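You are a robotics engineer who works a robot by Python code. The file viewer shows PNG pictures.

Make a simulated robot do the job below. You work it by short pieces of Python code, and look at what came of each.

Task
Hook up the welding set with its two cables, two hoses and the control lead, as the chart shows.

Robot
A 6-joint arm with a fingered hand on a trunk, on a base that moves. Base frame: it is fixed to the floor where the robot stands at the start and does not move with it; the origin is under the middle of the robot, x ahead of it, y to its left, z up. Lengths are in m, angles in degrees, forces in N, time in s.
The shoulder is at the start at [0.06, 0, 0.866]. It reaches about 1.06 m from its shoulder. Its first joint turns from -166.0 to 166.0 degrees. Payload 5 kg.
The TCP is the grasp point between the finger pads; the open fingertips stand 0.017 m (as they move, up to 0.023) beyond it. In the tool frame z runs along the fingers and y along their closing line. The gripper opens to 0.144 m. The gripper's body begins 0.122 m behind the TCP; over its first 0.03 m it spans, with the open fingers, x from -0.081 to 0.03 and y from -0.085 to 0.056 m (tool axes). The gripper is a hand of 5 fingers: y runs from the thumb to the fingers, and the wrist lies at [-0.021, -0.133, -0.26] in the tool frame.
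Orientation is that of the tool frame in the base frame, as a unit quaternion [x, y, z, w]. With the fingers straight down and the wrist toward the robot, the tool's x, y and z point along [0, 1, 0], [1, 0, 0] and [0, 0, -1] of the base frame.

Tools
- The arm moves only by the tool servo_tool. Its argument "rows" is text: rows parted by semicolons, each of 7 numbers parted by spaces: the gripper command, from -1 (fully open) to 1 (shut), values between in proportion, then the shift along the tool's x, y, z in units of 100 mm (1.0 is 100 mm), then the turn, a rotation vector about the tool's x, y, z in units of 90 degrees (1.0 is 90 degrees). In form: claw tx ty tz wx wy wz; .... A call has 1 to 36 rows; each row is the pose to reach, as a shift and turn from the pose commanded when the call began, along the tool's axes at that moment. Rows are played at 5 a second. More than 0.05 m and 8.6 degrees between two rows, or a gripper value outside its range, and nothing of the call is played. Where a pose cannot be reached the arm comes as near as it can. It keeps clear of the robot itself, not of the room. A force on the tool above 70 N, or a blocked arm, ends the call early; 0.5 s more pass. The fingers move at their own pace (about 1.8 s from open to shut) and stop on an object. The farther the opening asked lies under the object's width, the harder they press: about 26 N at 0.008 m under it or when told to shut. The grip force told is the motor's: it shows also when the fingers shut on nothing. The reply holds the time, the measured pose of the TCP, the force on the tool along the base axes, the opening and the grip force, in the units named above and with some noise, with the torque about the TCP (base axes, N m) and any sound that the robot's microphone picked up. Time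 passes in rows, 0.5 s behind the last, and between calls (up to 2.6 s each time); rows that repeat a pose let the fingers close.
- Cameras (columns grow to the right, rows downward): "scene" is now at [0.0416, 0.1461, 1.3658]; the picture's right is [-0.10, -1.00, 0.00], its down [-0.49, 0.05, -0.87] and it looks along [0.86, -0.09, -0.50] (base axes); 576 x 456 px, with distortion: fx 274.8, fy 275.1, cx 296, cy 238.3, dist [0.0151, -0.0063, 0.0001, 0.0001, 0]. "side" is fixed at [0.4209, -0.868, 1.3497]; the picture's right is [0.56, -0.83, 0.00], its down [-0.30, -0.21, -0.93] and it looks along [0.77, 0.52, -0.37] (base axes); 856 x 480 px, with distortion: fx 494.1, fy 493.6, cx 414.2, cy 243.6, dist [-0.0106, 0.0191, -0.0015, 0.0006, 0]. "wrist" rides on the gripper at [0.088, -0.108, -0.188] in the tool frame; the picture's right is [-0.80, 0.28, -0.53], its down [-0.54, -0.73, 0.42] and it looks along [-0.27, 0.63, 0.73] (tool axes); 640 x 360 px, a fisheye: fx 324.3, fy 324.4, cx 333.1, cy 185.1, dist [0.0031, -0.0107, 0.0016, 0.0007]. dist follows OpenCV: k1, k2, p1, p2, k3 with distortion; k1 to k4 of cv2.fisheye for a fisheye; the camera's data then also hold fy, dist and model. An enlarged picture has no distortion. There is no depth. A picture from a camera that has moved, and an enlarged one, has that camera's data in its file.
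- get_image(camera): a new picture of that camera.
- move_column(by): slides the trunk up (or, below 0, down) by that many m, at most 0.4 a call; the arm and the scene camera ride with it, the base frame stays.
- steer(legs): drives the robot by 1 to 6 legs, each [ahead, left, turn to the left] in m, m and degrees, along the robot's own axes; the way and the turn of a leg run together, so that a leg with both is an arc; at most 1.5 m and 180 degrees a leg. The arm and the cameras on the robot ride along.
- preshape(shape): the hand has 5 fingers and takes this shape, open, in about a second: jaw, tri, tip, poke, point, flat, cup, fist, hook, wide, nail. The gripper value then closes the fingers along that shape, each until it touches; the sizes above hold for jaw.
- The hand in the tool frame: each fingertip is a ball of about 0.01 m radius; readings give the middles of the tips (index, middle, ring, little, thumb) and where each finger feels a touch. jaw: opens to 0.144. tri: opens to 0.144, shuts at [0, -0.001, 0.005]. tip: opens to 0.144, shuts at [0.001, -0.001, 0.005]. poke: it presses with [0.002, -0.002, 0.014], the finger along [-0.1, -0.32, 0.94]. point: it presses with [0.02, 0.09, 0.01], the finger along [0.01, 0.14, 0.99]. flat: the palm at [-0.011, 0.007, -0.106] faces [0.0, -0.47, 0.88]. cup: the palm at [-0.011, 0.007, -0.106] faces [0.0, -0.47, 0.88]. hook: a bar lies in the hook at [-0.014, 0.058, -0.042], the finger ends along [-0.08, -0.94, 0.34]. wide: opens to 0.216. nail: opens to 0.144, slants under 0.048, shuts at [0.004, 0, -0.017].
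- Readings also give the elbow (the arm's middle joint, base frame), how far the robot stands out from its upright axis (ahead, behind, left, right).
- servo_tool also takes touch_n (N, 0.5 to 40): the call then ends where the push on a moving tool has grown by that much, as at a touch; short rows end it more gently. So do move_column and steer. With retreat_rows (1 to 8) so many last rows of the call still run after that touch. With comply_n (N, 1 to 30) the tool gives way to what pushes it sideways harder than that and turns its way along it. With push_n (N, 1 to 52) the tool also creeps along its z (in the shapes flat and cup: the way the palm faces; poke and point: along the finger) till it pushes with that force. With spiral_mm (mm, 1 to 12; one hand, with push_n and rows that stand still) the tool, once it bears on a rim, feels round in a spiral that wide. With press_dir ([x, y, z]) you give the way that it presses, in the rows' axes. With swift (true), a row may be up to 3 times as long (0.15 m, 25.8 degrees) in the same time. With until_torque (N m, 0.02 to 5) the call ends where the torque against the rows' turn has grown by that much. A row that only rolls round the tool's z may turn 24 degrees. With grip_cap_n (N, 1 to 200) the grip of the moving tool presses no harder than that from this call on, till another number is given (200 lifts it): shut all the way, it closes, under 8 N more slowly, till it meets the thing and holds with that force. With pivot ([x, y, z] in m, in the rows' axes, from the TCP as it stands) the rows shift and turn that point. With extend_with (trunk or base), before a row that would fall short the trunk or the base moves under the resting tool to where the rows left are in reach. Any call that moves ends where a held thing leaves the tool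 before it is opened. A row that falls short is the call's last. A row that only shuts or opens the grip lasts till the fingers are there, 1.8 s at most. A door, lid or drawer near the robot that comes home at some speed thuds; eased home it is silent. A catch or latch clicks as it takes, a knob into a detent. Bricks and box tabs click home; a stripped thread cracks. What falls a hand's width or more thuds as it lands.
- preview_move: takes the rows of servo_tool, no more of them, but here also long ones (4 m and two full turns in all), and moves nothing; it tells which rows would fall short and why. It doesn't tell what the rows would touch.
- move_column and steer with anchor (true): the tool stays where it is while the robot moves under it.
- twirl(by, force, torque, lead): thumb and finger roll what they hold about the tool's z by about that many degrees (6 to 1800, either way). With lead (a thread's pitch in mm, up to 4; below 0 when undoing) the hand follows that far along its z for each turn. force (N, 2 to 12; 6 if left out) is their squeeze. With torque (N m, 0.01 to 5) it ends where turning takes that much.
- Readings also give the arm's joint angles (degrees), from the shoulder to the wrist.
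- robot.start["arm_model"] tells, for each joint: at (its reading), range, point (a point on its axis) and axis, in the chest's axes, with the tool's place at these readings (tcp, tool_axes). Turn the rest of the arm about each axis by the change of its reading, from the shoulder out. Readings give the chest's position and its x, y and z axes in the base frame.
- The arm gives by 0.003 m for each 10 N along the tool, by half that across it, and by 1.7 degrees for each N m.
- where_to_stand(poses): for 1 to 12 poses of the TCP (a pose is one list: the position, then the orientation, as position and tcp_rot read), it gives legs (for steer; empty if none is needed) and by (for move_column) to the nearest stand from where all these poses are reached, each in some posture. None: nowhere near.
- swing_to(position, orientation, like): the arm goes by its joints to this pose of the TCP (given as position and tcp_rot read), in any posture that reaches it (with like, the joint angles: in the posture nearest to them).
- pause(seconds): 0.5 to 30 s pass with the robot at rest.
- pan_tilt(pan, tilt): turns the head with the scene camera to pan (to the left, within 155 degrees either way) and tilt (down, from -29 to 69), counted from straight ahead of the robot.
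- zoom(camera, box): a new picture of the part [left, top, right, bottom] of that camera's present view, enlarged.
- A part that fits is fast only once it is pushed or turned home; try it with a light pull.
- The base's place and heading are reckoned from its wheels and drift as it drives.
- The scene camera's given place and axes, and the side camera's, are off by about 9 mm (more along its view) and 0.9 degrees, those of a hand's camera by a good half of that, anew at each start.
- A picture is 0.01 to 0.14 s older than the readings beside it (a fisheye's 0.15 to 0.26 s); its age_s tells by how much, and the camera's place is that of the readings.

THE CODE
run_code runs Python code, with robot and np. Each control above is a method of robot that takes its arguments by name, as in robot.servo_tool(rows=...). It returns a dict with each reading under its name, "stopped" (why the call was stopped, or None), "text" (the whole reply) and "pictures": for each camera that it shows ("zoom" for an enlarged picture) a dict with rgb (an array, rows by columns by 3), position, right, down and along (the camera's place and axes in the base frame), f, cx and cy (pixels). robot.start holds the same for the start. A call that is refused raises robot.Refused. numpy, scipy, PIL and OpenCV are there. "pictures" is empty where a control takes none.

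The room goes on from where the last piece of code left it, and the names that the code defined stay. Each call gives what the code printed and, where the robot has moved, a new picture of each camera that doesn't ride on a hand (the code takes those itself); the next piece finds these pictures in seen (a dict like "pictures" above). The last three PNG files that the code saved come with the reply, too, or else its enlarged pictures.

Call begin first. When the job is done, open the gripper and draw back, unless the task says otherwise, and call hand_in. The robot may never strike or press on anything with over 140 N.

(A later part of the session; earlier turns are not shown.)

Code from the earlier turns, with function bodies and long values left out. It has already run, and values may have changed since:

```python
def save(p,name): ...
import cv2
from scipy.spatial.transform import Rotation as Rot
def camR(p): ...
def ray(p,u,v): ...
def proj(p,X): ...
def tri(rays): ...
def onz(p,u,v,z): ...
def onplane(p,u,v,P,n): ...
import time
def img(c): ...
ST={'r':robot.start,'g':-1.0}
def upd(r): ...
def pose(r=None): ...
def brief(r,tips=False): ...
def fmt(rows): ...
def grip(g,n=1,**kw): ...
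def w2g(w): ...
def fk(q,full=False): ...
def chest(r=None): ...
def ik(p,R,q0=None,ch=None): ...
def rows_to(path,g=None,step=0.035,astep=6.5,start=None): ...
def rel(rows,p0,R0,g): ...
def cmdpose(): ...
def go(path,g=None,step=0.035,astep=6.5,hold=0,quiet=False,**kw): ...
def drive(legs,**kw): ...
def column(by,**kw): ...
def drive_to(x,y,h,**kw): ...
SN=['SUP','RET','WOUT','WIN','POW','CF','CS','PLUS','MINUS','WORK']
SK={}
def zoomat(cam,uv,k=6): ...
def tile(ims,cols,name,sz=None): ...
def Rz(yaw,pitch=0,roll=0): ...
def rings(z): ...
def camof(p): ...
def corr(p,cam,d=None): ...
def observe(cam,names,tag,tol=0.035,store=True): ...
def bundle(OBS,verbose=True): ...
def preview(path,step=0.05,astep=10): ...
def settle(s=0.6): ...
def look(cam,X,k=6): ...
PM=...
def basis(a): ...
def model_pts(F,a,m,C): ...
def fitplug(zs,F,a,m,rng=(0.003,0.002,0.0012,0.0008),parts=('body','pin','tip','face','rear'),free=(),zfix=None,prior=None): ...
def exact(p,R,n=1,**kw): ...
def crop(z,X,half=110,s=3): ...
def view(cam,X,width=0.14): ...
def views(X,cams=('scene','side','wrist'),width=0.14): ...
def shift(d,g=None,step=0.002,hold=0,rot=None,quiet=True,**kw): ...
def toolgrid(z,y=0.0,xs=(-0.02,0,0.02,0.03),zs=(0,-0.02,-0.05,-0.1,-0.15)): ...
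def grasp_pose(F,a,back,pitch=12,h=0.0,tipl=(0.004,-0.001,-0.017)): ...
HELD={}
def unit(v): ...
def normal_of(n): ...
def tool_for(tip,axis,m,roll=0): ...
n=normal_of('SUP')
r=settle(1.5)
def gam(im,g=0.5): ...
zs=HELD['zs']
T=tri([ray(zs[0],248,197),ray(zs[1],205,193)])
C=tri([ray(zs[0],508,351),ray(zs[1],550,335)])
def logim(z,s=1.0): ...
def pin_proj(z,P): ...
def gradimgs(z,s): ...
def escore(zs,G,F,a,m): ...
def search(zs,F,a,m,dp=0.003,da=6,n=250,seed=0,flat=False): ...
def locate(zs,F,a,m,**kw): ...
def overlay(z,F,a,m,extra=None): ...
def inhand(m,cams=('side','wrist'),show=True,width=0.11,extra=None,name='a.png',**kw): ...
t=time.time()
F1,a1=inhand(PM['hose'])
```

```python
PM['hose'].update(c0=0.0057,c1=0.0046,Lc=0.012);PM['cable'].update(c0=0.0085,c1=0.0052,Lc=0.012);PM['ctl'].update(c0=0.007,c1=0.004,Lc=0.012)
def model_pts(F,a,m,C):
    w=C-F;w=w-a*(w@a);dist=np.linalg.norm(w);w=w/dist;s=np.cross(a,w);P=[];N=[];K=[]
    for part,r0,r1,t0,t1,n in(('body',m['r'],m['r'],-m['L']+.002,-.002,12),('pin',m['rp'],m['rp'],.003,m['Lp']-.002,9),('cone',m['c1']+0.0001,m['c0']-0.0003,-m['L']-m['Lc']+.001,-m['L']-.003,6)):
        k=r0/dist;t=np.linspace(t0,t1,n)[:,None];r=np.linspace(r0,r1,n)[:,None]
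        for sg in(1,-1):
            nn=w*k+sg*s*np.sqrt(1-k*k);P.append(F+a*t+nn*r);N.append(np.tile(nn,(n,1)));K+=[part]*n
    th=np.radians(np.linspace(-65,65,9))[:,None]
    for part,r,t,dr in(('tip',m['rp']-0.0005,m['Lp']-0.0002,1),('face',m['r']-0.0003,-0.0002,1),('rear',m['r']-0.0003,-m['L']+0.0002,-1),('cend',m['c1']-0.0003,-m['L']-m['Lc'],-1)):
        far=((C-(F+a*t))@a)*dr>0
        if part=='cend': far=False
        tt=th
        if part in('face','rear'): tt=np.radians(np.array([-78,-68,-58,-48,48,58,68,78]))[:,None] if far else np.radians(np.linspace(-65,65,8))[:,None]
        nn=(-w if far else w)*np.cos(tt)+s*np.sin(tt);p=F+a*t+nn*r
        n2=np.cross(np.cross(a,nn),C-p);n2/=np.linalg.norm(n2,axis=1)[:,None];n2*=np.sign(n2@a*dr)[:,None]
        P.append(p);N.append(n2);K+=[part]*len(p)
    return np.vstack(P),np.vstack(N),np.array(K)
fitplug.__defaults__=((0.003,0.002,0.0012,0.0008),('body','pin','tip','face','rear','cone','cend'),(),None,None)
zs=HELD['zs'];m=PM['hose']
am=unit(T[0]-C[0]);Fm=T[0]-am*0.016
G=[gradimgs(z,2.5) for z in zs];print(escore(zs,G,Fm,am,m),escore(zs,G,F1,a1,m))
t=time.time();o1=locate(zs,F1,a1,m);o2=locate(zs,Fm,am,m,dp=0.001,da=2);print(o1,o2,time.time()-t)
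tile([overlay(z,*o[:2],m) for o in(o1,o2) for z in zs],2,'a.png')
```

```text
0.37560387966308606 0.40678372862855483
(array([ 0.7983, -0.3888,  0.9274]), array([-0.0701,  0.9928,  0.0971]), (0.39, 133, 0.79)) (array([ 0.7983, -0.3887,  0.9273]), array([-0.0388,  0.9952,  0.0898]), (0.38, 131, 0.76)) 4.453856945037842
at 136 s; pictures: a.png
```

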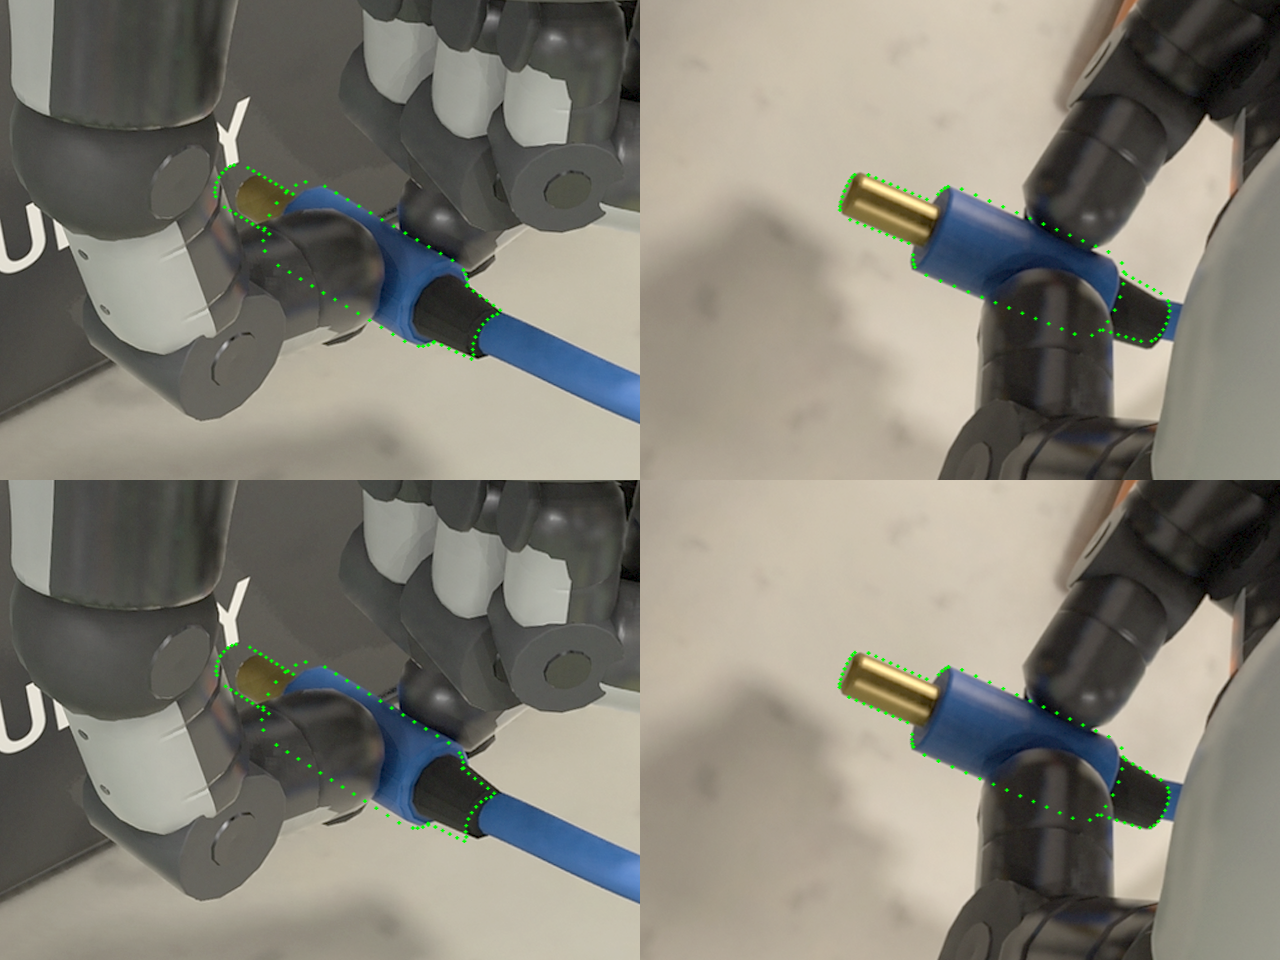

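```python
def feats(z,col):
    im=cv2.GaussianBlur(np.asarray(z['rgb']).astype(np.float32),(0,0),0.9);c=im/(im.sum(2,keepdims=True)+6);cr,cg,cb=c[...,0],c[...,1],c[...,2]
    fp=np.clip((cg-cb-0.085)/0.1,0,1)*np.clip((0.22-(cr-cg))/0.06,0,1)
    fb={'blue':np.clip((cb-cr-0.03)/0.22,0,1),'red':np.clip((cr-cg-0.12)/0.25,0,1),'orange':np.clip((cr-cg-0.12)/0.15,0,1)}.get(col)
    return fp,fb,np.log(im.mean(2)+8)
def grads(fs,s):
    out=[]
    for f in fs:
        if f is None: out.append(None);continue
        g=cv2.GaussianBlur(f.astype(np.float32),(0,0),s);out.append((cv2.Sobel(g,-1,1,0)/8*s*2.5,cv2.Sobel(g,-1,0,1)/8*s*2.5))
    return out
def samp(im,U): return cv2.remap(im,U[None,:,0].astype(np.float32),U[None,:,1].astype(np.float32),cv2.INTER_LINEAR,borderMode=cv2.BORDER_CONSTANT)[0]
def vscore(z,G,F,a,m,off):
    P,N,K=model_pts(F,a,m,z['position']);U=pin_proj(z,P);V=pin_proj(z,P+N*1e-3)-U;V/=np.linalg.norm(V,axis=1)[:,None];U=U+off
    def e(g): x,y=samp(g[0],U),samp(g[1],U);return -(x*V[:,0]+y*V[:,1]),np.abs(x*V[:,1]-y*V[:,0])
    pn,pt=e(G[0]);ln,lt=e(G[2]);gen=np.tanh(np.maximum(np.abs(ln)-lt,0)/0.5)
    sp=np.tanh(np.maximum(pn-pt,0)/0.6)
    if G[1] is not None: bn,bt=e(G[1]);sb=np.tanh(np.maximum(bn-bt,0)/0.6);sc=np.tanh(np.maximum(-bn-bt,0)/0.6)
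    else: sb=sc=gen*0.8
    s=np.where((K=='pin')|(K=='tip'),sp*1.3,np.where(K=='cone',gen*0.6,np.where(K=='cend',sc*0.7,sb)))
    return s.mean()
def locate(zs,F,a,m,col,dp=0.003,da=5,n=200,seed=0,flat=False,so=0.0012,ref=None):
    rs=np.random.RandomState(seed);F=np.array(F,float);a=unit(a);e1,e2=basis(a);C=F-a*0.015
    ref=[i for i,z in enumerate(zs) if z.get('cam')=='wrist'] or [0]
    oi=[i for i in range(len(zs)) if i!=ref[0]];ppm=[z['f']/np.linalg.norm(F-z['position']) for z in zs]
    def un(x):
        aa=unit(a+e1*x[3]+e2*x[4]);offs=[np.zeros(2) for z in zs]
        for k,i in enumerate(oi): offs[i]=x[5+2*k:7+2*k]*ppm[i]
        return C+x[:3]+aa*0.015,aa,offs
    sig=np.array([dp]*3+[np.radians(da)]*2+[so]*(2*len(oi)))
    if flat: sig[2]=0.001;sig[4]=0.03
    FS=[feats(z,col) for z in zs];mean=np.zeros(len(sig));cov=np.diag(sig**2);best=mean.copy()
    for it,mm in enumerate((2.0,1.6,1.3,1.0,0.8,0.6,0.5,0.4,0.3,0.25,0.2,0.2)):
        mm=mm*min(1,max(0.5,dp/0.003)) if it<5 else mm
        G=[grads(f,max(1.0,mm*1e-3*p)) for f,p in zip(FS,ppm)]
        pop=rs.multivariate_normal(mean,cov,size=n*2 if it==0 else n);pop[0]=mean;pop[1]=best
        sc=[]
        for x in pop:
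            FF,aa,offs=un(x);sc.append([vscore(z,g,FF,aa,m,o) for z,g,o in zip(zs,G,offs)])
        sc=np.array(sc);tot=sc.sum(1)-0.004*((pop/sig)[:,:5]**2).sum(1)-0.012*((pop/sig)[:,5:]**2).sum(1)
        ix=np.argsort(-tot)[:n//8];el=pop[ix];best=el[0];w=np.log(len(ix)+.5)-np.log(np.arange(len(ix))+1);w/=w.sum()
        d=el-mean;cov=0.25*cov+0.75*(d.T*w)@d+np.diag((sig*0.03)**2);mean=w@el
    FF,aa,offs=un(mean)
    for z,o in zip(zs,offs): z['off']=o
    return FF,aa,(sc[ix[0]].round(2),(mean[5:]*1000).round(1))
def overlay(z,F,a,m,extra=None):
    im=np.ascontiguousarray(gam(z['rgb'],0.6)).copy();P,N,K=model_pts(F,a,m,z['position'])
    for u in proj(z,P)+z.get('off',0): cv2.circle(im,(int(round(u[0]*8)),int(round(u[1]*8))),10,(0,255,0),-1,cv2.LINE_AA,3)
    for X in (extra or []):
        u=proj(z,X);cv2.drawMarker(im,(int(round(u[0])),int(round(u[1]))),(255,0,255),cv2.MARKER_CROSS,14,1)
    return im
KIND={'blue':'hose','red':'hose','orange':'cable','black':'cable','grey':'ctl'}
def ang(a): return 'yaw %.1f pitch %.1f'%(np.degrees(np.arctan2(a[1],a[0])),np.degrees(np.arcsin(a[2])))
def inhand(col,cams=('side','wrist'),show=True,width=0.11,extra=None,name='a.png',**kw):
    m=PM[KIND[col]];p,R=pose();F=p+R.apply(HELD['F']);a=R.apply(HELD['a'])
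    zs=views(F-a*0.008,cams,width)
    F1,a1,q=locate(zs,F,a,m,col,**kw)
    HELD['F'],HELD['a']=R.inv().apply(F1-p),R.inv().apply(a1);HELD['zs']=zs
    print('in hand',HELD['F'],HELD['a'],'world',F1,ang(a1),q)
    if show: tile([overlay(z,F1,a1,m,extra) for z in zs],2,name)
    return F1,a1
t=time.time()
for sd,(f0,a0) in enumerate([(F1,a1),(Fm,am),(Fm+[0.002,0.002,-0.002],n)]):
    o=locate(zs,f0,a0,m,'blue',seed=sd);print(o,ang(o[1]),time.time()-t)
tile([overlay(z,*o[:2],m) for z in zs],2,'a.png')
```

```text
(array([ 0.8006, -0.3899,  0.9229]), array([-0.0007,  0.9999,  0.0118]), (array([0.38, 0.41]), array([ 0. , -1.5]))) yaw 90.0 pitch 0.7 2.7041079998016357
(array([ 0.8009, -0.39  ,  0.9224]), array([-0.0004,  0.9999,  0.0121]), (array([0.38, 0.42]), array([-0.3, -1.8]))) yaw 90.0 pitch 0.7 5.285961151123047
(array([ 0.8008, -0.3899,  0.9226]), array([-0.0018,  0.9999,  0.0127]), (array([0.38, 0.42]), array([-0.2, -1.7]))) yaw 90.1 pitch 0.7 8.275402307510376
at 136 s; pictures: a.png
```

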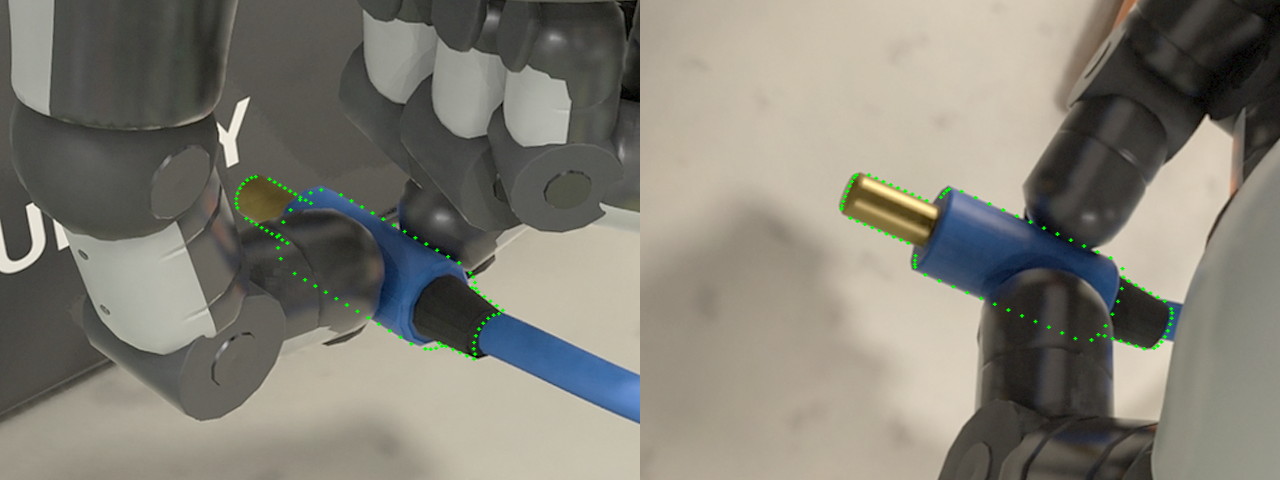

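```python
RR={n:0.0115 for n in SN};RR.update(POW=0.0155,PLUS=0.0155,MINUS=0.0155,WORK=0.0155,CF=0.0135,CS=0.0135)
def ringpts(n,r,X=None,k=40):
    nn=normal_of(n);e1,e2=basis(nn);th=np.linspace(0,2*np.pi,k,endpoint=False)[:,None];N=e1*np.cos(th)+e2*np.sin(th)
    return (SK[n] if X is None else X)+N*r,N
def ringfit(z,n,rng=0.006):
    im=np.asarray(z['rgb']).astype(np.float32)
    f=np.log(im.mean(2)+10)*1.5 if n in('CF','CS') else (im[...,1]-im[...,2])/(im.sum(2)+6)*8+np.log(im.mean(2)+10)*0.5
    ppm=z['f']/np.linalg.norm(SK[n]-z['position']);Us=[];Vs=[]
    for r,sg in((RR[n],1),(RR[n]-0.0068,-1)):
        P,N=ringpts(n,r);U=pin_proj(z,P);T=np.roll(U,-1,0)-np.roll(U,1,0);V=np.c_[T[:,1],-T[:,0]];V/=np.linalg.norm(V,axis=1)[:,None]
        V*=np.sign(((U-U.mean(0))*V).sum(1))[:,None]*sg;Us.append(U);Vs.append(V)
    U=np.vstack(Us);V=np.vstack(Vs);off=np.zeros(2)
    for mm,R_,st in((0.7,rng,0.0005),(0.3,0.001,0.0001)):
        g=grads([f],max(1,mm*1e-3*ppm))[0];ts=np.arange(-R_,R_+1e-9,st)*ppm
        O=np.array([[x,y] for x in ts for y in ts])+off
        sc=[np.tanh(-(samp(g[0],U+o)*V[:,0]+samp(g[1],U+o)*V[:,1])/0.8).mean() for o in O];off=O[np.argmax(sc)]
    z['ring']=U+off
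    o,d=ray(z,*(pin_proj(z,SK[n])+off));X=o+d*((SK[n]-o)@d)
    return X-SK[n],round(float(max(sc)),2)
def ringshow(z):
    im=np.ascontiguousarray(gam(z['rgb'],0.6)).copy()
    for u in z['ring']: cv2.circle(im,(int(round(u[0]*8)),int(round(u[1]*8))),8,(255,0,255),-1,cv2.LINE_AA,3)
    return im
def inhand(col,cams=('side','wrist'),show=True,width=0.11,extra=None,name='a.png',**kw):
    m=PM[KIND[col]];p,R=pose();F=p+R.apply(HELD['F']);a=R.apply(HELD['a'])
    zs=views(F-a*0.008,cams,width)
    F1,a1,q=locate(zs,F,a,m,col,**kw)
    ims=[overlay(z,F1,a1,m,extra) for z in zs]
    if len(zs)>1:
        # keep the wrist ray, take the depth along it from the other views
        rs=[ray(z,*(pin_proj(z,F1)+z['off'])) for z in zs];F1=tri(rs+[r_ for r_,z in zip(rs,zs) if z['cam']=='wrist']*20)[0]
    HELD['F'],HELD['a']=R.inv().apply(F1-p),R.inv().apply(a1);HELD['zs']=zs;HELD['ims']=ims
    print('in hand',HELD['F'],HELD['a'],'world',F1,ang(a1),q)
    if show: tile(ims,2,name)
    return F1,a1
p,R=pose();HELD['F'],HELD['a']=R.inv().apply(Fm-p),R.inv().apply(o[1])
ax=Rot.from_euler('z',2,degrees=True).apply(n)
pi,Ri=tool_for(SK['SUP']-n*0.06,ax,m);ST['cmd']=pose();go((pi,Ri),step=0.005,astep=2,quiet=True);settle()
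F1,a1=inhand('blue',show=False,dp=0.0015,da=3)
zr=view('wrist',SK['SUP'],0.08);print(ringfit(zr,'SUP'))
tile(HELD['ims']+[ringshow(zr)],2,'a.png');print('tip-socket',F1+a1*m['Lp']-(SK['SUP']-n*0.06))
```

```text
in hand [ 0.0248 -0.0055 -0.0102] [ 0.9903 -0.126   0.0583] world [ 0.7961 -0.3885  0.93  ] yaw 87.1 pitch 2.8 (array([0.45, 0.29]), array([ 0.6, -2.3]))
(array([-0.0028, -0.0016, -0.0017]), 0.51)
tip-socket [-0.0041  0.0023  0.0037]
at 138 s; pictures: scene, side, a.png
```

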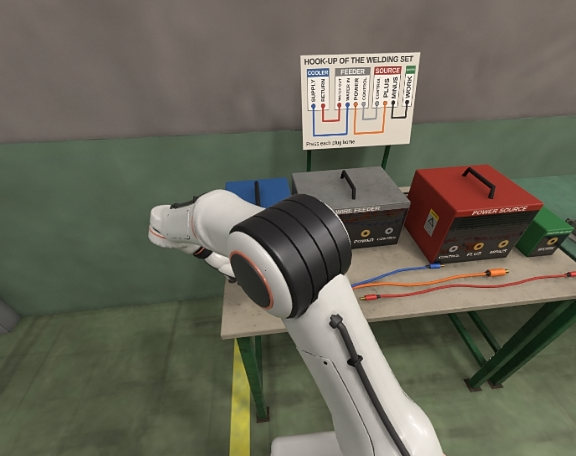

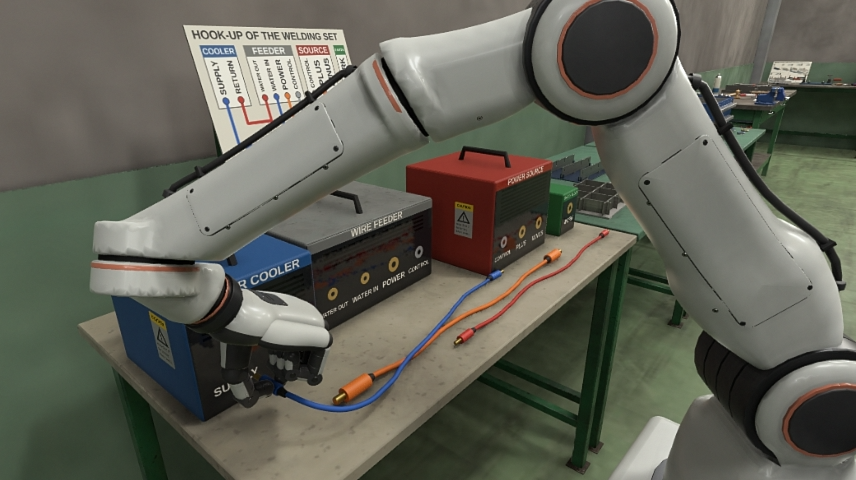

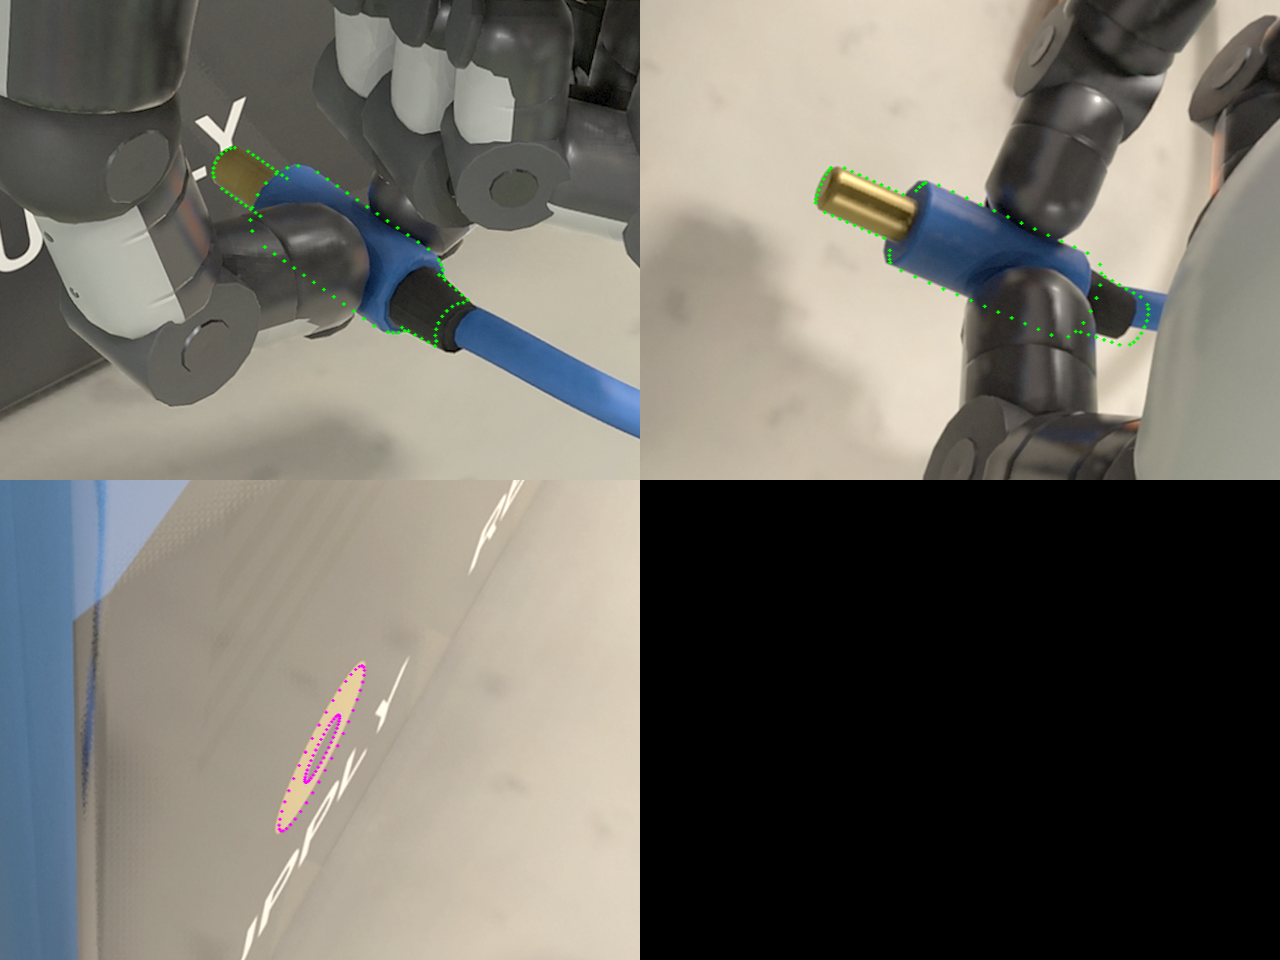

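```python
r=settle(1.5);brief(r,True);print(r['robot x, y, heading'],r['chest position'])
F1,a1=inhand('blue',show=False,dp=0.002,da=5)
zr=view('wrist',SK['SUP'],0.08);print(ringfit(zr,'SUP'))
for c,nm in(('wrist','RET'),('scene','POW'),('scene','PLUS'),('side','WIN')): print(c,nm,ringfit(view(c,SK[nm],0.1),nm))
p,R=pose();w=img('wrist');print(R.inv().apply(w['position']-p),R.inv().apply(w['along']),R.inv().apply(w['right']))
tile(HELD['ims']+[ringshow(zr)],2,'a.png');print('tip-socket',F1+a1*m['Lp']-(SK['SUP']-n*0.06))
```

```text
position: [0.7974, -0.4126, 0.9172] | tcp_rot: [0.766, 0.641, 0.043, -0.033] | wrist_force: [0.1, -1.1, -0.5] | torque: [0.0, 0.02, 0.04] | grip_width: 0.004 | grasp_force: 21.9 | joint angles: [-39.8, 30.6, 0.0, 90.2, -62.0, 99.4, 112.5] | stopped: None
    mean force: [0.32, -0.14, -0.39]
    fingertips: [[0.0084, 0.0119, -0.015], [-0.0115, -0.0037, -0.084], [-0.0351, -0.0056, -0.0936], [-0.0533, -0.0075, -0.0995], [0.004, -0.0159, -0.0165]]
    touch: [[0.0039, 0.0051, -0.0094], -, -, -, [0.0017, -0.0086, -0.0089]]
[0.9433, -1.007, 80.2] [0.9407, -1.0056, 1.0651]
in hand [ 0.0252 -0.0051 -0.009 ] [ 0.9892 -0.1409  0.04  ] world [ 0.7966 -0.388   0.9289] yaw 88.0 pitch 3.8 (array([0.37, 0.33]), array([ 0.9, -2.7]))
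(array([-0.0026, -0.0015, -0.0016]), 0.51)
wrist RET (array([-0.0019, -0.0016, -0.0022]), 0.32)
scene POW (array([-0.0008, -0.0005, -0.0011]), 0.34)
scene PLUS (array([-0.0007, -0.0006, -0.0013]), 0.36)
side WIN (array([ 0.0002, -0.0004, -0.0002]), 0.62)
[ 0.086  -0.1066 -0.1863] [-0.2684  0.6258  0.7323] [-0.7965  0.2834 -0.5343]
tip-socket [-0.0038  0.0028  0.0029]
at 139 s; pictures: scene, side, a.png
```

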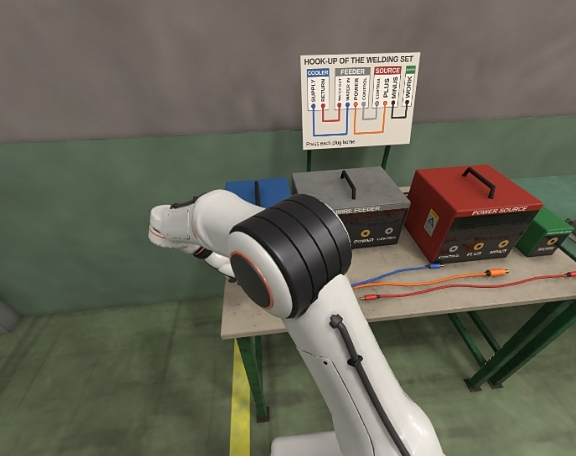

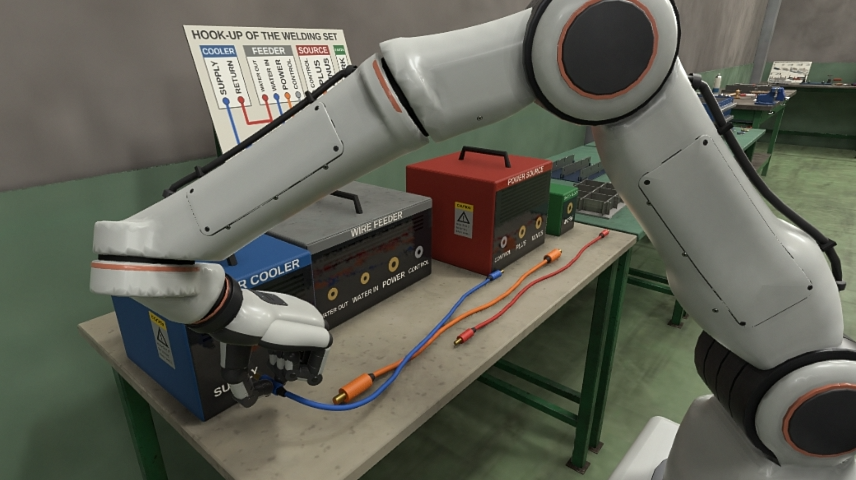

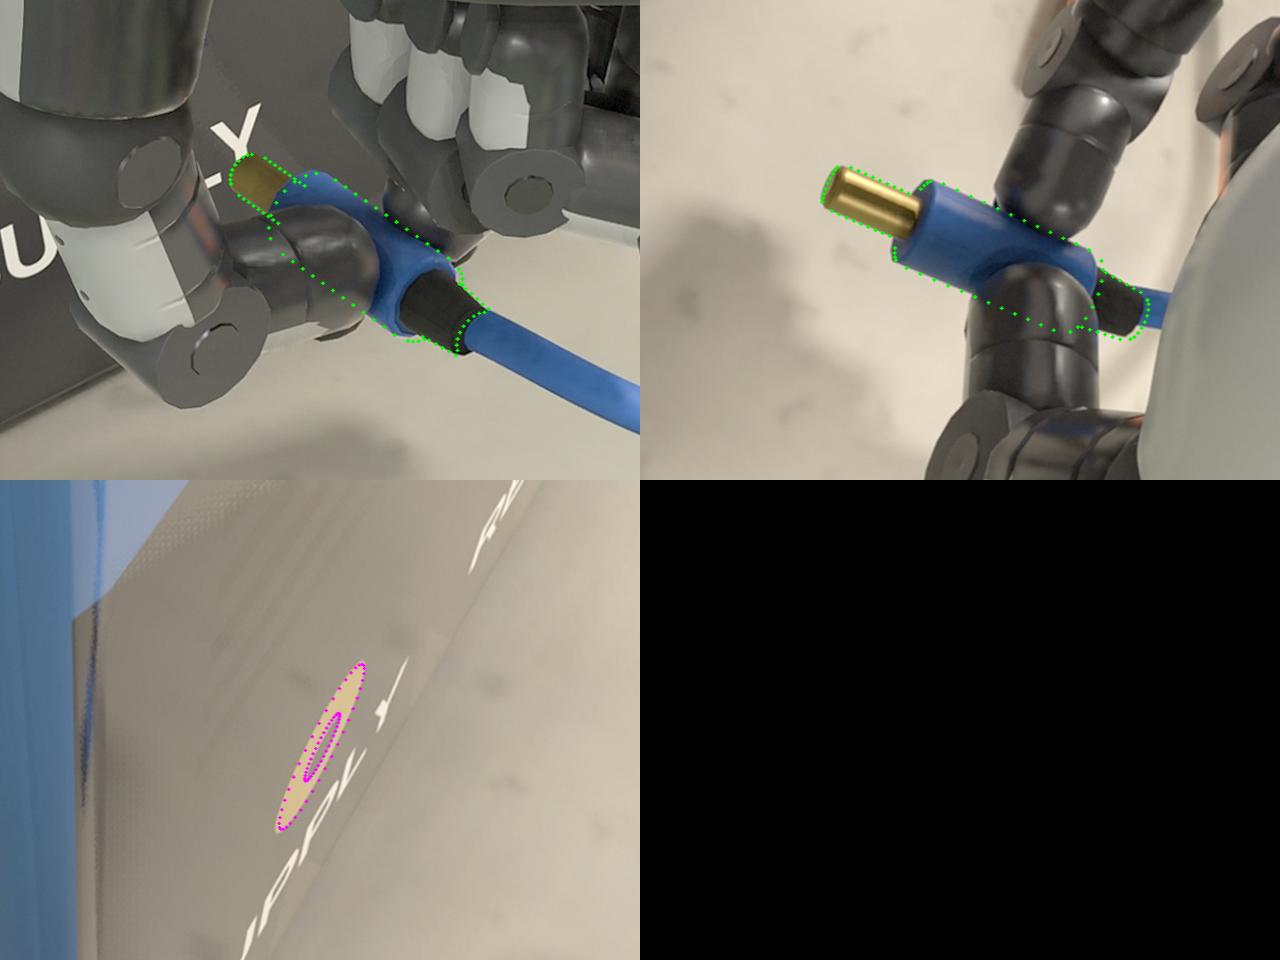

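```python
def gauge(col,sock,cams=('side','wrist'),ring=True,width=0.11,show=True,woff=None,**kw):
    """tip and axis of the held plug in the sockets' frame"""
    m=PM[KIND[col]];p,R=pose();F=p+R.apply(HELD['F']);a=R.apply(HELD['a']);off=np.zeros(3) if woff is None else woff;ims=[]
    if ring:
        zr=view('wrist',SK[sock],0.08);off,sc=ringfit(zr,sock);print('ring',(off*1000).round(1),sc);ims=[ringshow(zr)]
    zs=views(F-a*0.008,cams,width)
    for z in zs:
        if z['cam']=='wrist': z['position']=z['position']-off
    F1,a1,q=locate(zs,F-off,a,m,col,**kw)
    ims=[overlay(z,F1,a1,m,[SK[sock]]) for z in zs]+ims
    if len(zs)>1:
        rs=[ray(z,*(pin_proj(z,F1+a1*m['Lp'])+z['off'])) for z in zs];F1=tri(rs)[0]-a1*m['Lp']
    HELD['F'],HELD['a']=R.inv().apply(F1+off-p),R.inv().apply(a1);HELD['zs']=zs;HELD['off']=off
    nn=normal_of(sock);uu=np.cross(nn,[0,0,1.]);tip=F1+a1*m['Lp'];d=tip-SK[sock]
    print('tip-socket (right,in,up) mm',(np.array([d@uu,d@nn,d[2]])*1000).round(1),'yaw err %.1f pitch %.1f'%(np.degrees(np.arcsin(-a1@uu)),np.degrees(np.arcsin(a1[2]))),'hand',HELD['F'],HELD['a'],q)
    if show: tile(ims,2,'a.png')
    return tip,a1
def turn_about(X,rot,d=(0,0,0),**kw):
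    p0,R0=cmdpose();pm,_=pose();X=np.array(X)+(p0-pm)
    return go((X+rot.apply(p0-X)+np.array(d),rot*R0),quiet=True,**kw)
tip,a1=gauge('blue','SUP',show=False,dp=0.002,da=3)
shift(SK['SUP']-n*0.05-tip,step=0.004);settle(1)
tip,a1=gauge('blue','SUP',dp=0.002,da=3)
```

```text
ring [-2.8 -1.5 -1.7] 0.51
tip-socket (right,in,up) mm [ -0.8 -56.2   2.9] yaw err 4.0 pitch 4.2 hand [ 0.0247 -0.0044 -0.0073] [ 0.9892 -0.1427  0.033 ] (array([0.38, 0.38]), array([-0.8, -0.3]))
ring [-0.7 -0.1 -0.4] 0.42
tip-socket (right,in,up) mm [  2.7 -49.4  -0.5] yaw err 1.9 pitch 3.6 hand [ 0.0266 -0.0039 -0.0086] [ 0.9933 -0.1067  0.0438] (array([0.36, 0.42]), array([-1.4, -1. ]))
at 141 s; pictures: scene, side, a.png
```

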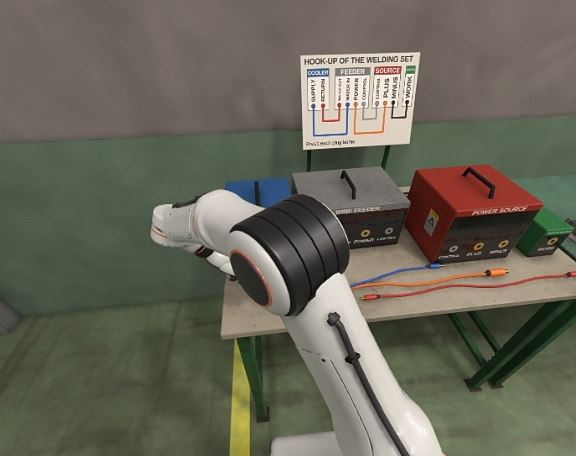

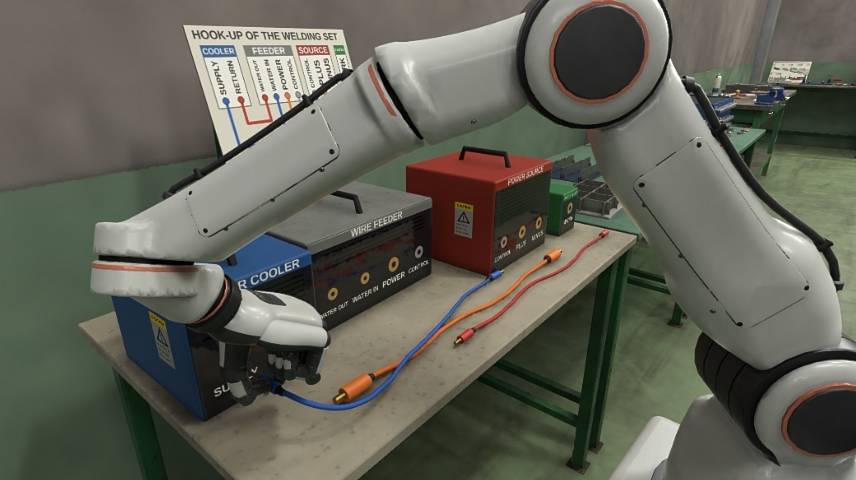

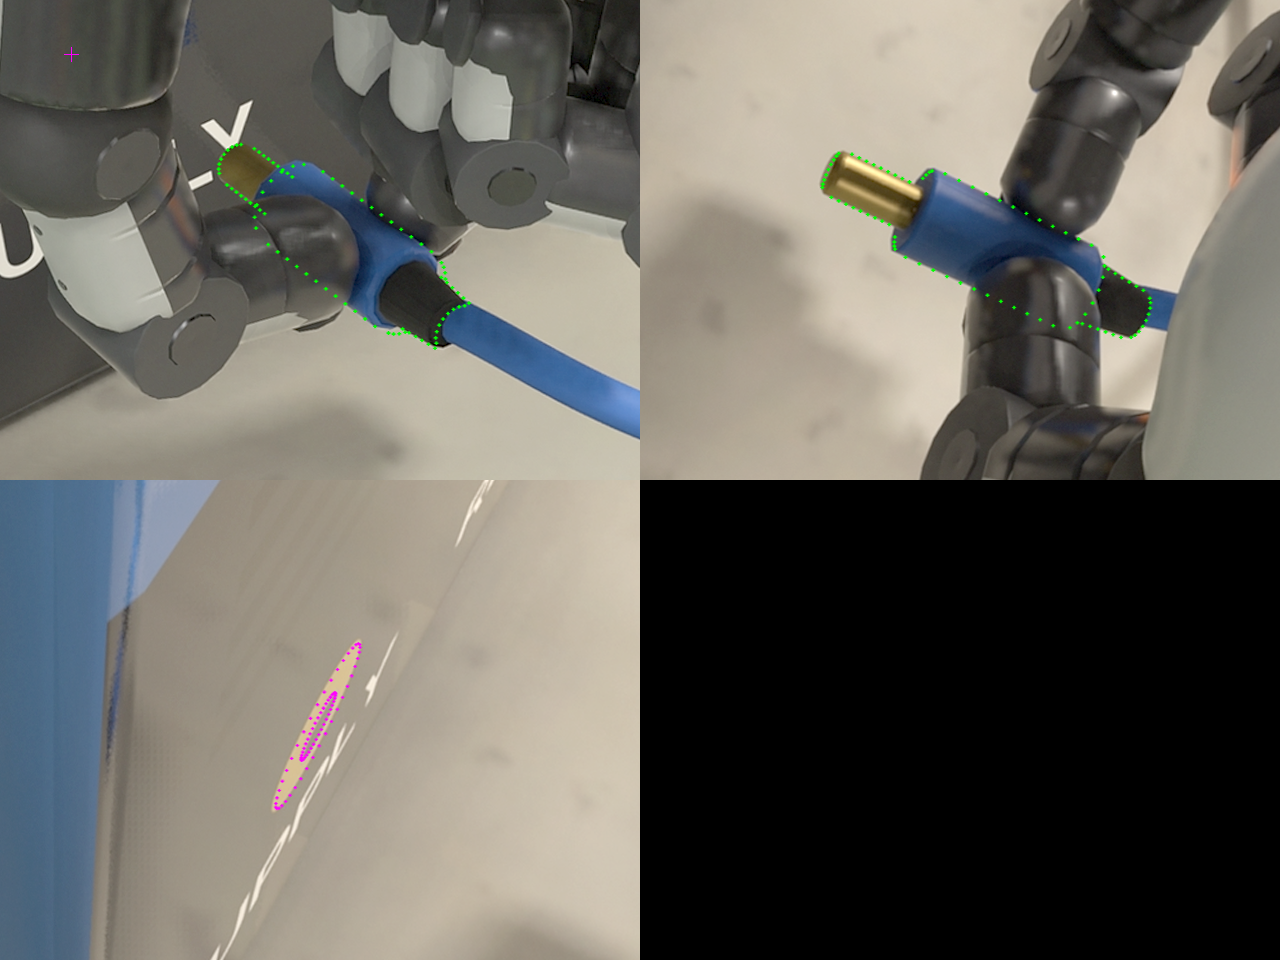

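```python
shift(SK['SUP']-n*0.049-tip,step=0.002);settle(1)
tip,a1=gauge('blue','SUP',dp=0.0015,da=3,show=False)
r=shift(SK['SUP']-n*0.007-tip,step=0.004,touch_n=4);print(r['stopped']);r=settle(1);brief(r,True)
tip,a1=gauge('blue','SUP',ring=False,dp=0.0015,da=3,width=0.09)
```

```text
ring [-1.8 -2.2 -1.2] 0.42
tip-socket (right,in,up) mm [ -0.9 -49.8  -0.2] yaw err 2.0 pitch 3.5 hand [ 0.0257 -0.0032 -0.0084] [ 0.9932 -0.1076  0.0453] (array([0.37, 0.42]), array([-1.2, -0.8]))
None
position: [0.8024, -0.3663, 0.9127] | tcp_rot: [0.766, 0.64, 0.043, -0.033] | wrist_force: [-0.3, 0.6, -1.0] | torque: [0.01, 0.0, 0.04] | grip_width: 0.0041 | grasp_force: 21.8 | joint angles: [-37.3, 36.8, 0.0, 80.5, -63.8, 101.8, 107.8] | stopped: None
    mean force: [0.1, 0.12, -0.59]
    fingertips: [[0.0084, 0.0119, -0.015], [-0.0115, -0.0037, -0.084], [-0.0351, -0.0056, -0.0936], [-0.0533, -0.0075, -0.0995], [0.0051, -0.0175, -0.0175]]
    touch: [[0.0052, 0.0048, -0.0098], -, -, -, [0.0016, -0.0102, -0.0082]]
tip-socket (right,in,up) mm [-0.6 -7.9 -0.6] yaw err 0.3 pitch 1.4 hand [ 0.0286 -0.0031 -0.0104] [ 0.9932 -0.0804  0.0836] (array([0.35, 0.19]), array([-0.5, -1.5]))
at 146 s; pictures: scene, side, a.png
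```

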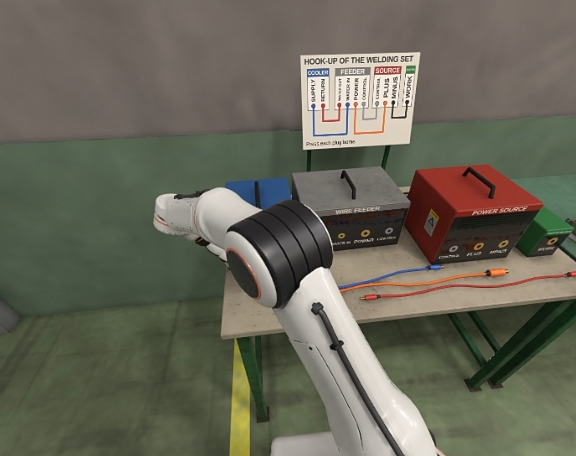

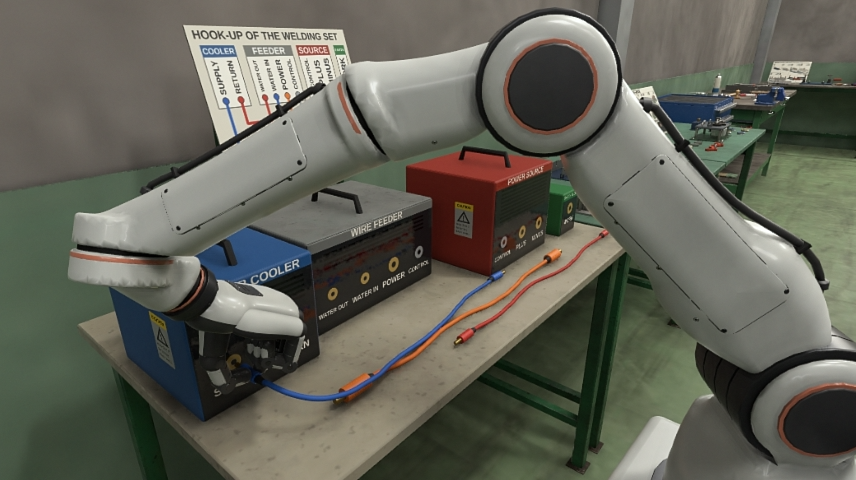

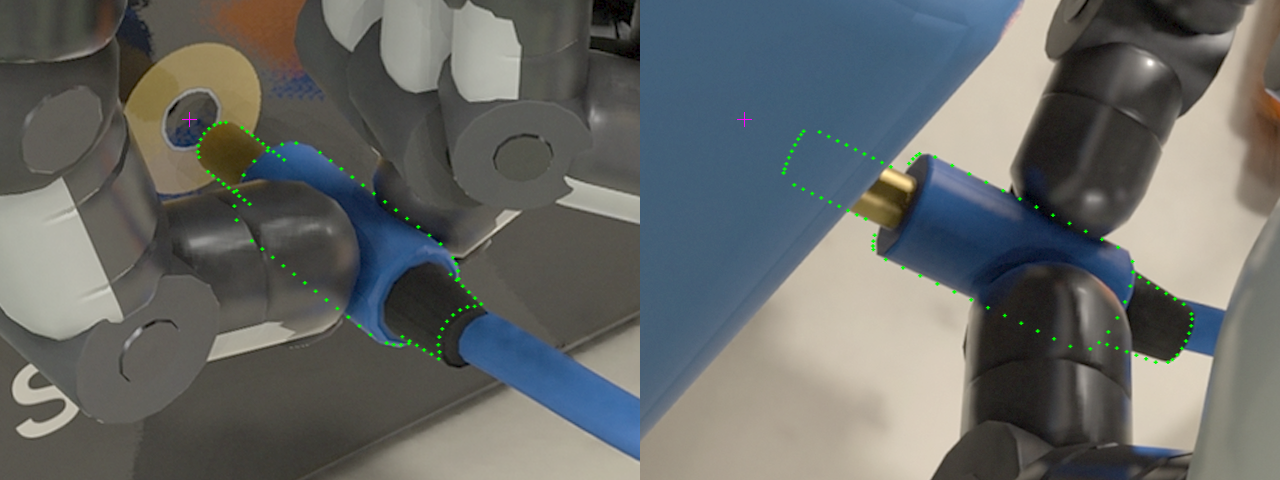

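```python
uu=np.cross(n,[0,0,1.]);p_before=pose()[0]
shift(uu*0.0005+[0,0,0.0005])
r=shift(n*0.026,step=0.001,touch_n=5);brief(r,True);r=settle(0.8);brief(r,True);print('advance',(pose()[0]-p_before)@n)
tile([gam(z['rgb'],0.6) for z in views(SK['SUP']-n*0.02,('side','wrist'),0.12)]+[gam(view('side',SK['SUP']+[0,0,0.08],0.4)['rgb'],0.6),img('wrist')['rgb']],2,'a.png')
```

```text
position: [0.8054, -0.3523, 0.9156] | tcp_rot: [0.766, 0.641, 0.044, -0.032] | wrist_force: [-1.7, 1.0, -0.9] | torque: [0.01, 0.02, 0.1] | grip_width: 0.0039 | grasp_force: 21.5 | joint angles: [-36.6, 38.5, 0.0, 77.8, -64.4, 102.4, 106.3] | stopped: stopped in row 14: the force on the tool changed by as much as was asked; the commanded pose now lies on the row's line, as far along as the tool got
    fingertips: [[0.0093, 0.0104, -0.0143], [-0.0115, -0.0037, -0.084], [-0.0351, -0.0056, -0.0936], [-0.0533, -0.0075, -0.0995], [0.006, -0.0172, -0.0164]]
    touch: [[0.0053, 0.0048, -0.0097], -, -, -, [0.0064, -0.0085, -0.0095]]
    joints allow a turn about the tool's z of: [100.0, -100.0]
    stopped in row 14: the force on the tool changed by as much as was asked; the commanded pose now lies on the row's line, as far along as the tool got
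position: [0.8055, -0.3524, 0.9158] | tcp_rot: [0.766, 0.641, 0.044, -0.032] | wrist_force: [-2.5, 1.6, -0.7] | torque: [-0.05, -0.02, 0.11] | grip_width: 0.0039 | grasp_force: 21.6 | joint angles: [-36.6, 38.5, 0.0, 77.8, -64.5, 102.5, 106.2] | stopped: None
    mean force: [-1.07, 0.94, -0.55]
    fingertips: [[0.0093, 0.0104, -0.0143], [-0.0115, -0.0037, -0.084], [-0.0351, -0.0056, -0.0936], [-0.0533, -0.0075, -0.0995], [0.006, -0.0172, -0.0164]]
    touch: [[0.0045, 0.0048, -0.0087], -, -, -, [0.007, -0.0091, -0.0089]]
advance 0.01414645240734875
at 151 s; pictures: scene, side, a.png
```

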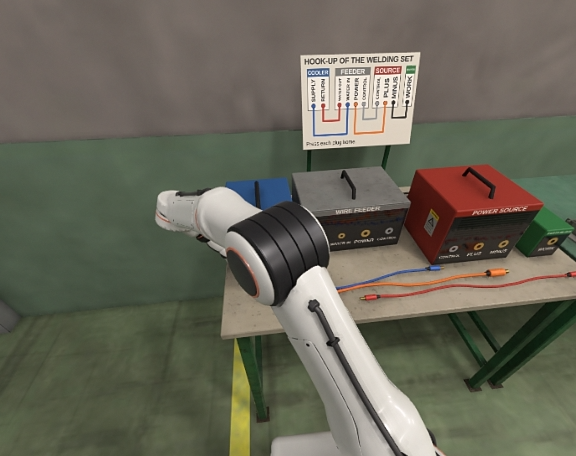

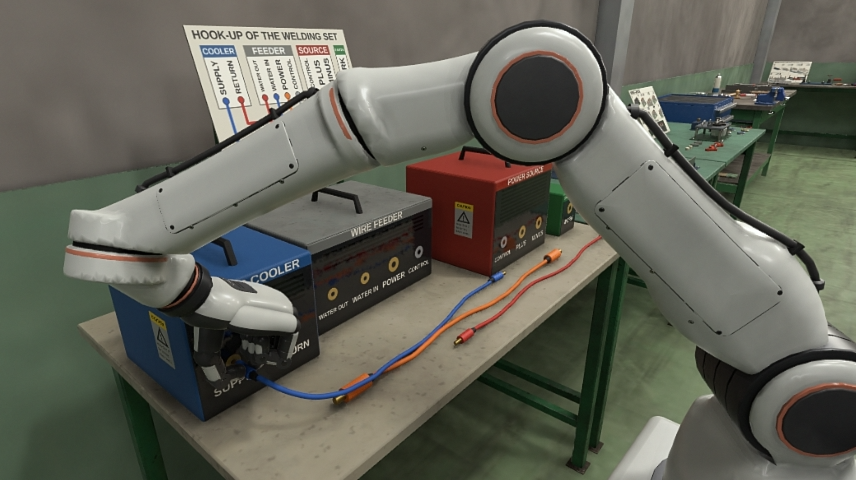

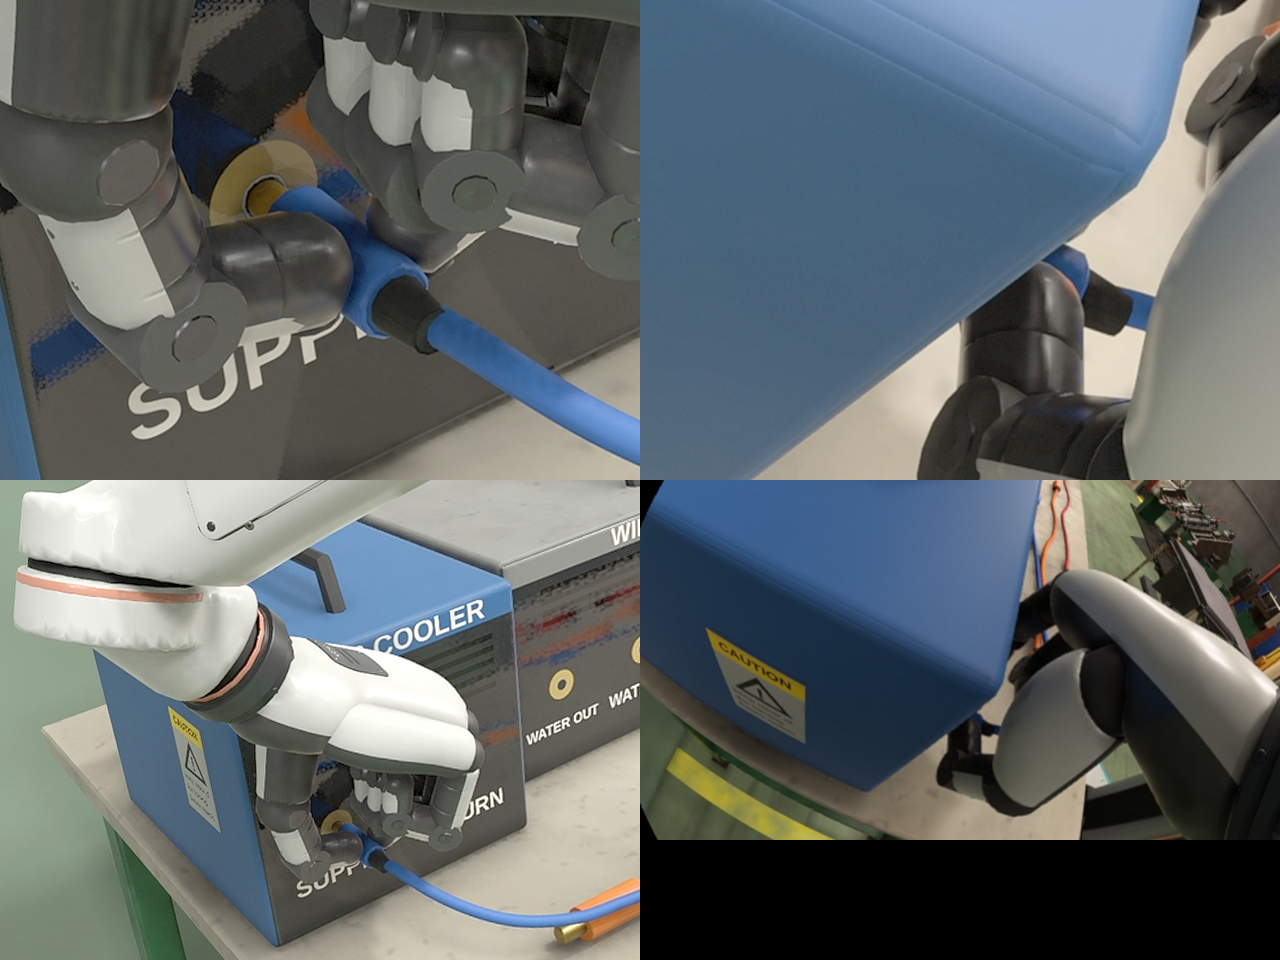

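```python
r=shift(n*0.015-uu*0.0005,step=0.001,touch_n=12);brief(r,True);r=settle(0.8);brief(r,True);print('advance',(pose()[0]-p_before)@n)
tile([gam(z['rgb'],0.6) for z in views(SK['SUP']-n*0.02,('side',),0.1)]+[img('wrist')['rgb']],2,'a.png')
```

```text
position: [0.8053, -0.3469, 0.9131] | tcp_rot: [0.766, 0.64, 0.044, -0.032] | wrist_force: [-2.1, -3.4, 2.3] | torque: [0.11, -0.03, 0.07] | grip_width: 0.0039 | grasp_force: 22.5 | joint angles: [-36.4, 39.3, 0.0, 76.5, -64.7, 103.0, 105.7] | stopped: stopped in row 12: the force on the tool changed by as much as was asked; the commanded pose now lies on the row's line, as far along as the tool got
    fingertips: [[0.0093, 0.0104, -0.0143], [-0.0115, -0.0037, -0.084], [-0.0351, -0.0056, -0.0936], [-0.0533, -0.0075, -0.0995], [0.006, -0.0172, -0.0164]]
    touch: [[0.0044, 0.0053, -0.0093], -, -, -, [0.0054, -0.0092, -0.0105]]
    joints allow a turn about the tool's z of: [100.0, -100.0]
    stopped in row 12: the force on the tool changed by as much as was asked; the commanded pose now lies on the row's line, as far along as the tool got
position: [0.8055, -0.347, 0.9132] | tcp_rot: [0.766, 0.64, 0.044, -0.032] | wrist_force: [-1.6, -2.0, 1.0] | torque: [0.08, -0.03, 0.09] | grip_width: 0.0037 | grasp_force: 21.8 | joint angles: [-36.4, 39.3, 0.0, 76.6, -64.7, 102.9, 105.6] | stopped: None
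    mean force: [-1.85, -2.41, 1.4]
    fingertips: [[0.0093, 0.0104, -0.0143], [-0.0115, -0.0037, -0.084], [-0.0351, -0.0056, -0.0936], [-0.0533, -0.0075, -0.0995], [0.006, -0.0172, -0.0164]]
    touch: [[0.0051, 0.0056, -0.0095], -, -, -, [0.0054, -0.0087, -0.0101]]
advance 0.019517365361489236
at 155 s; pictures: scene, side, a.png
```

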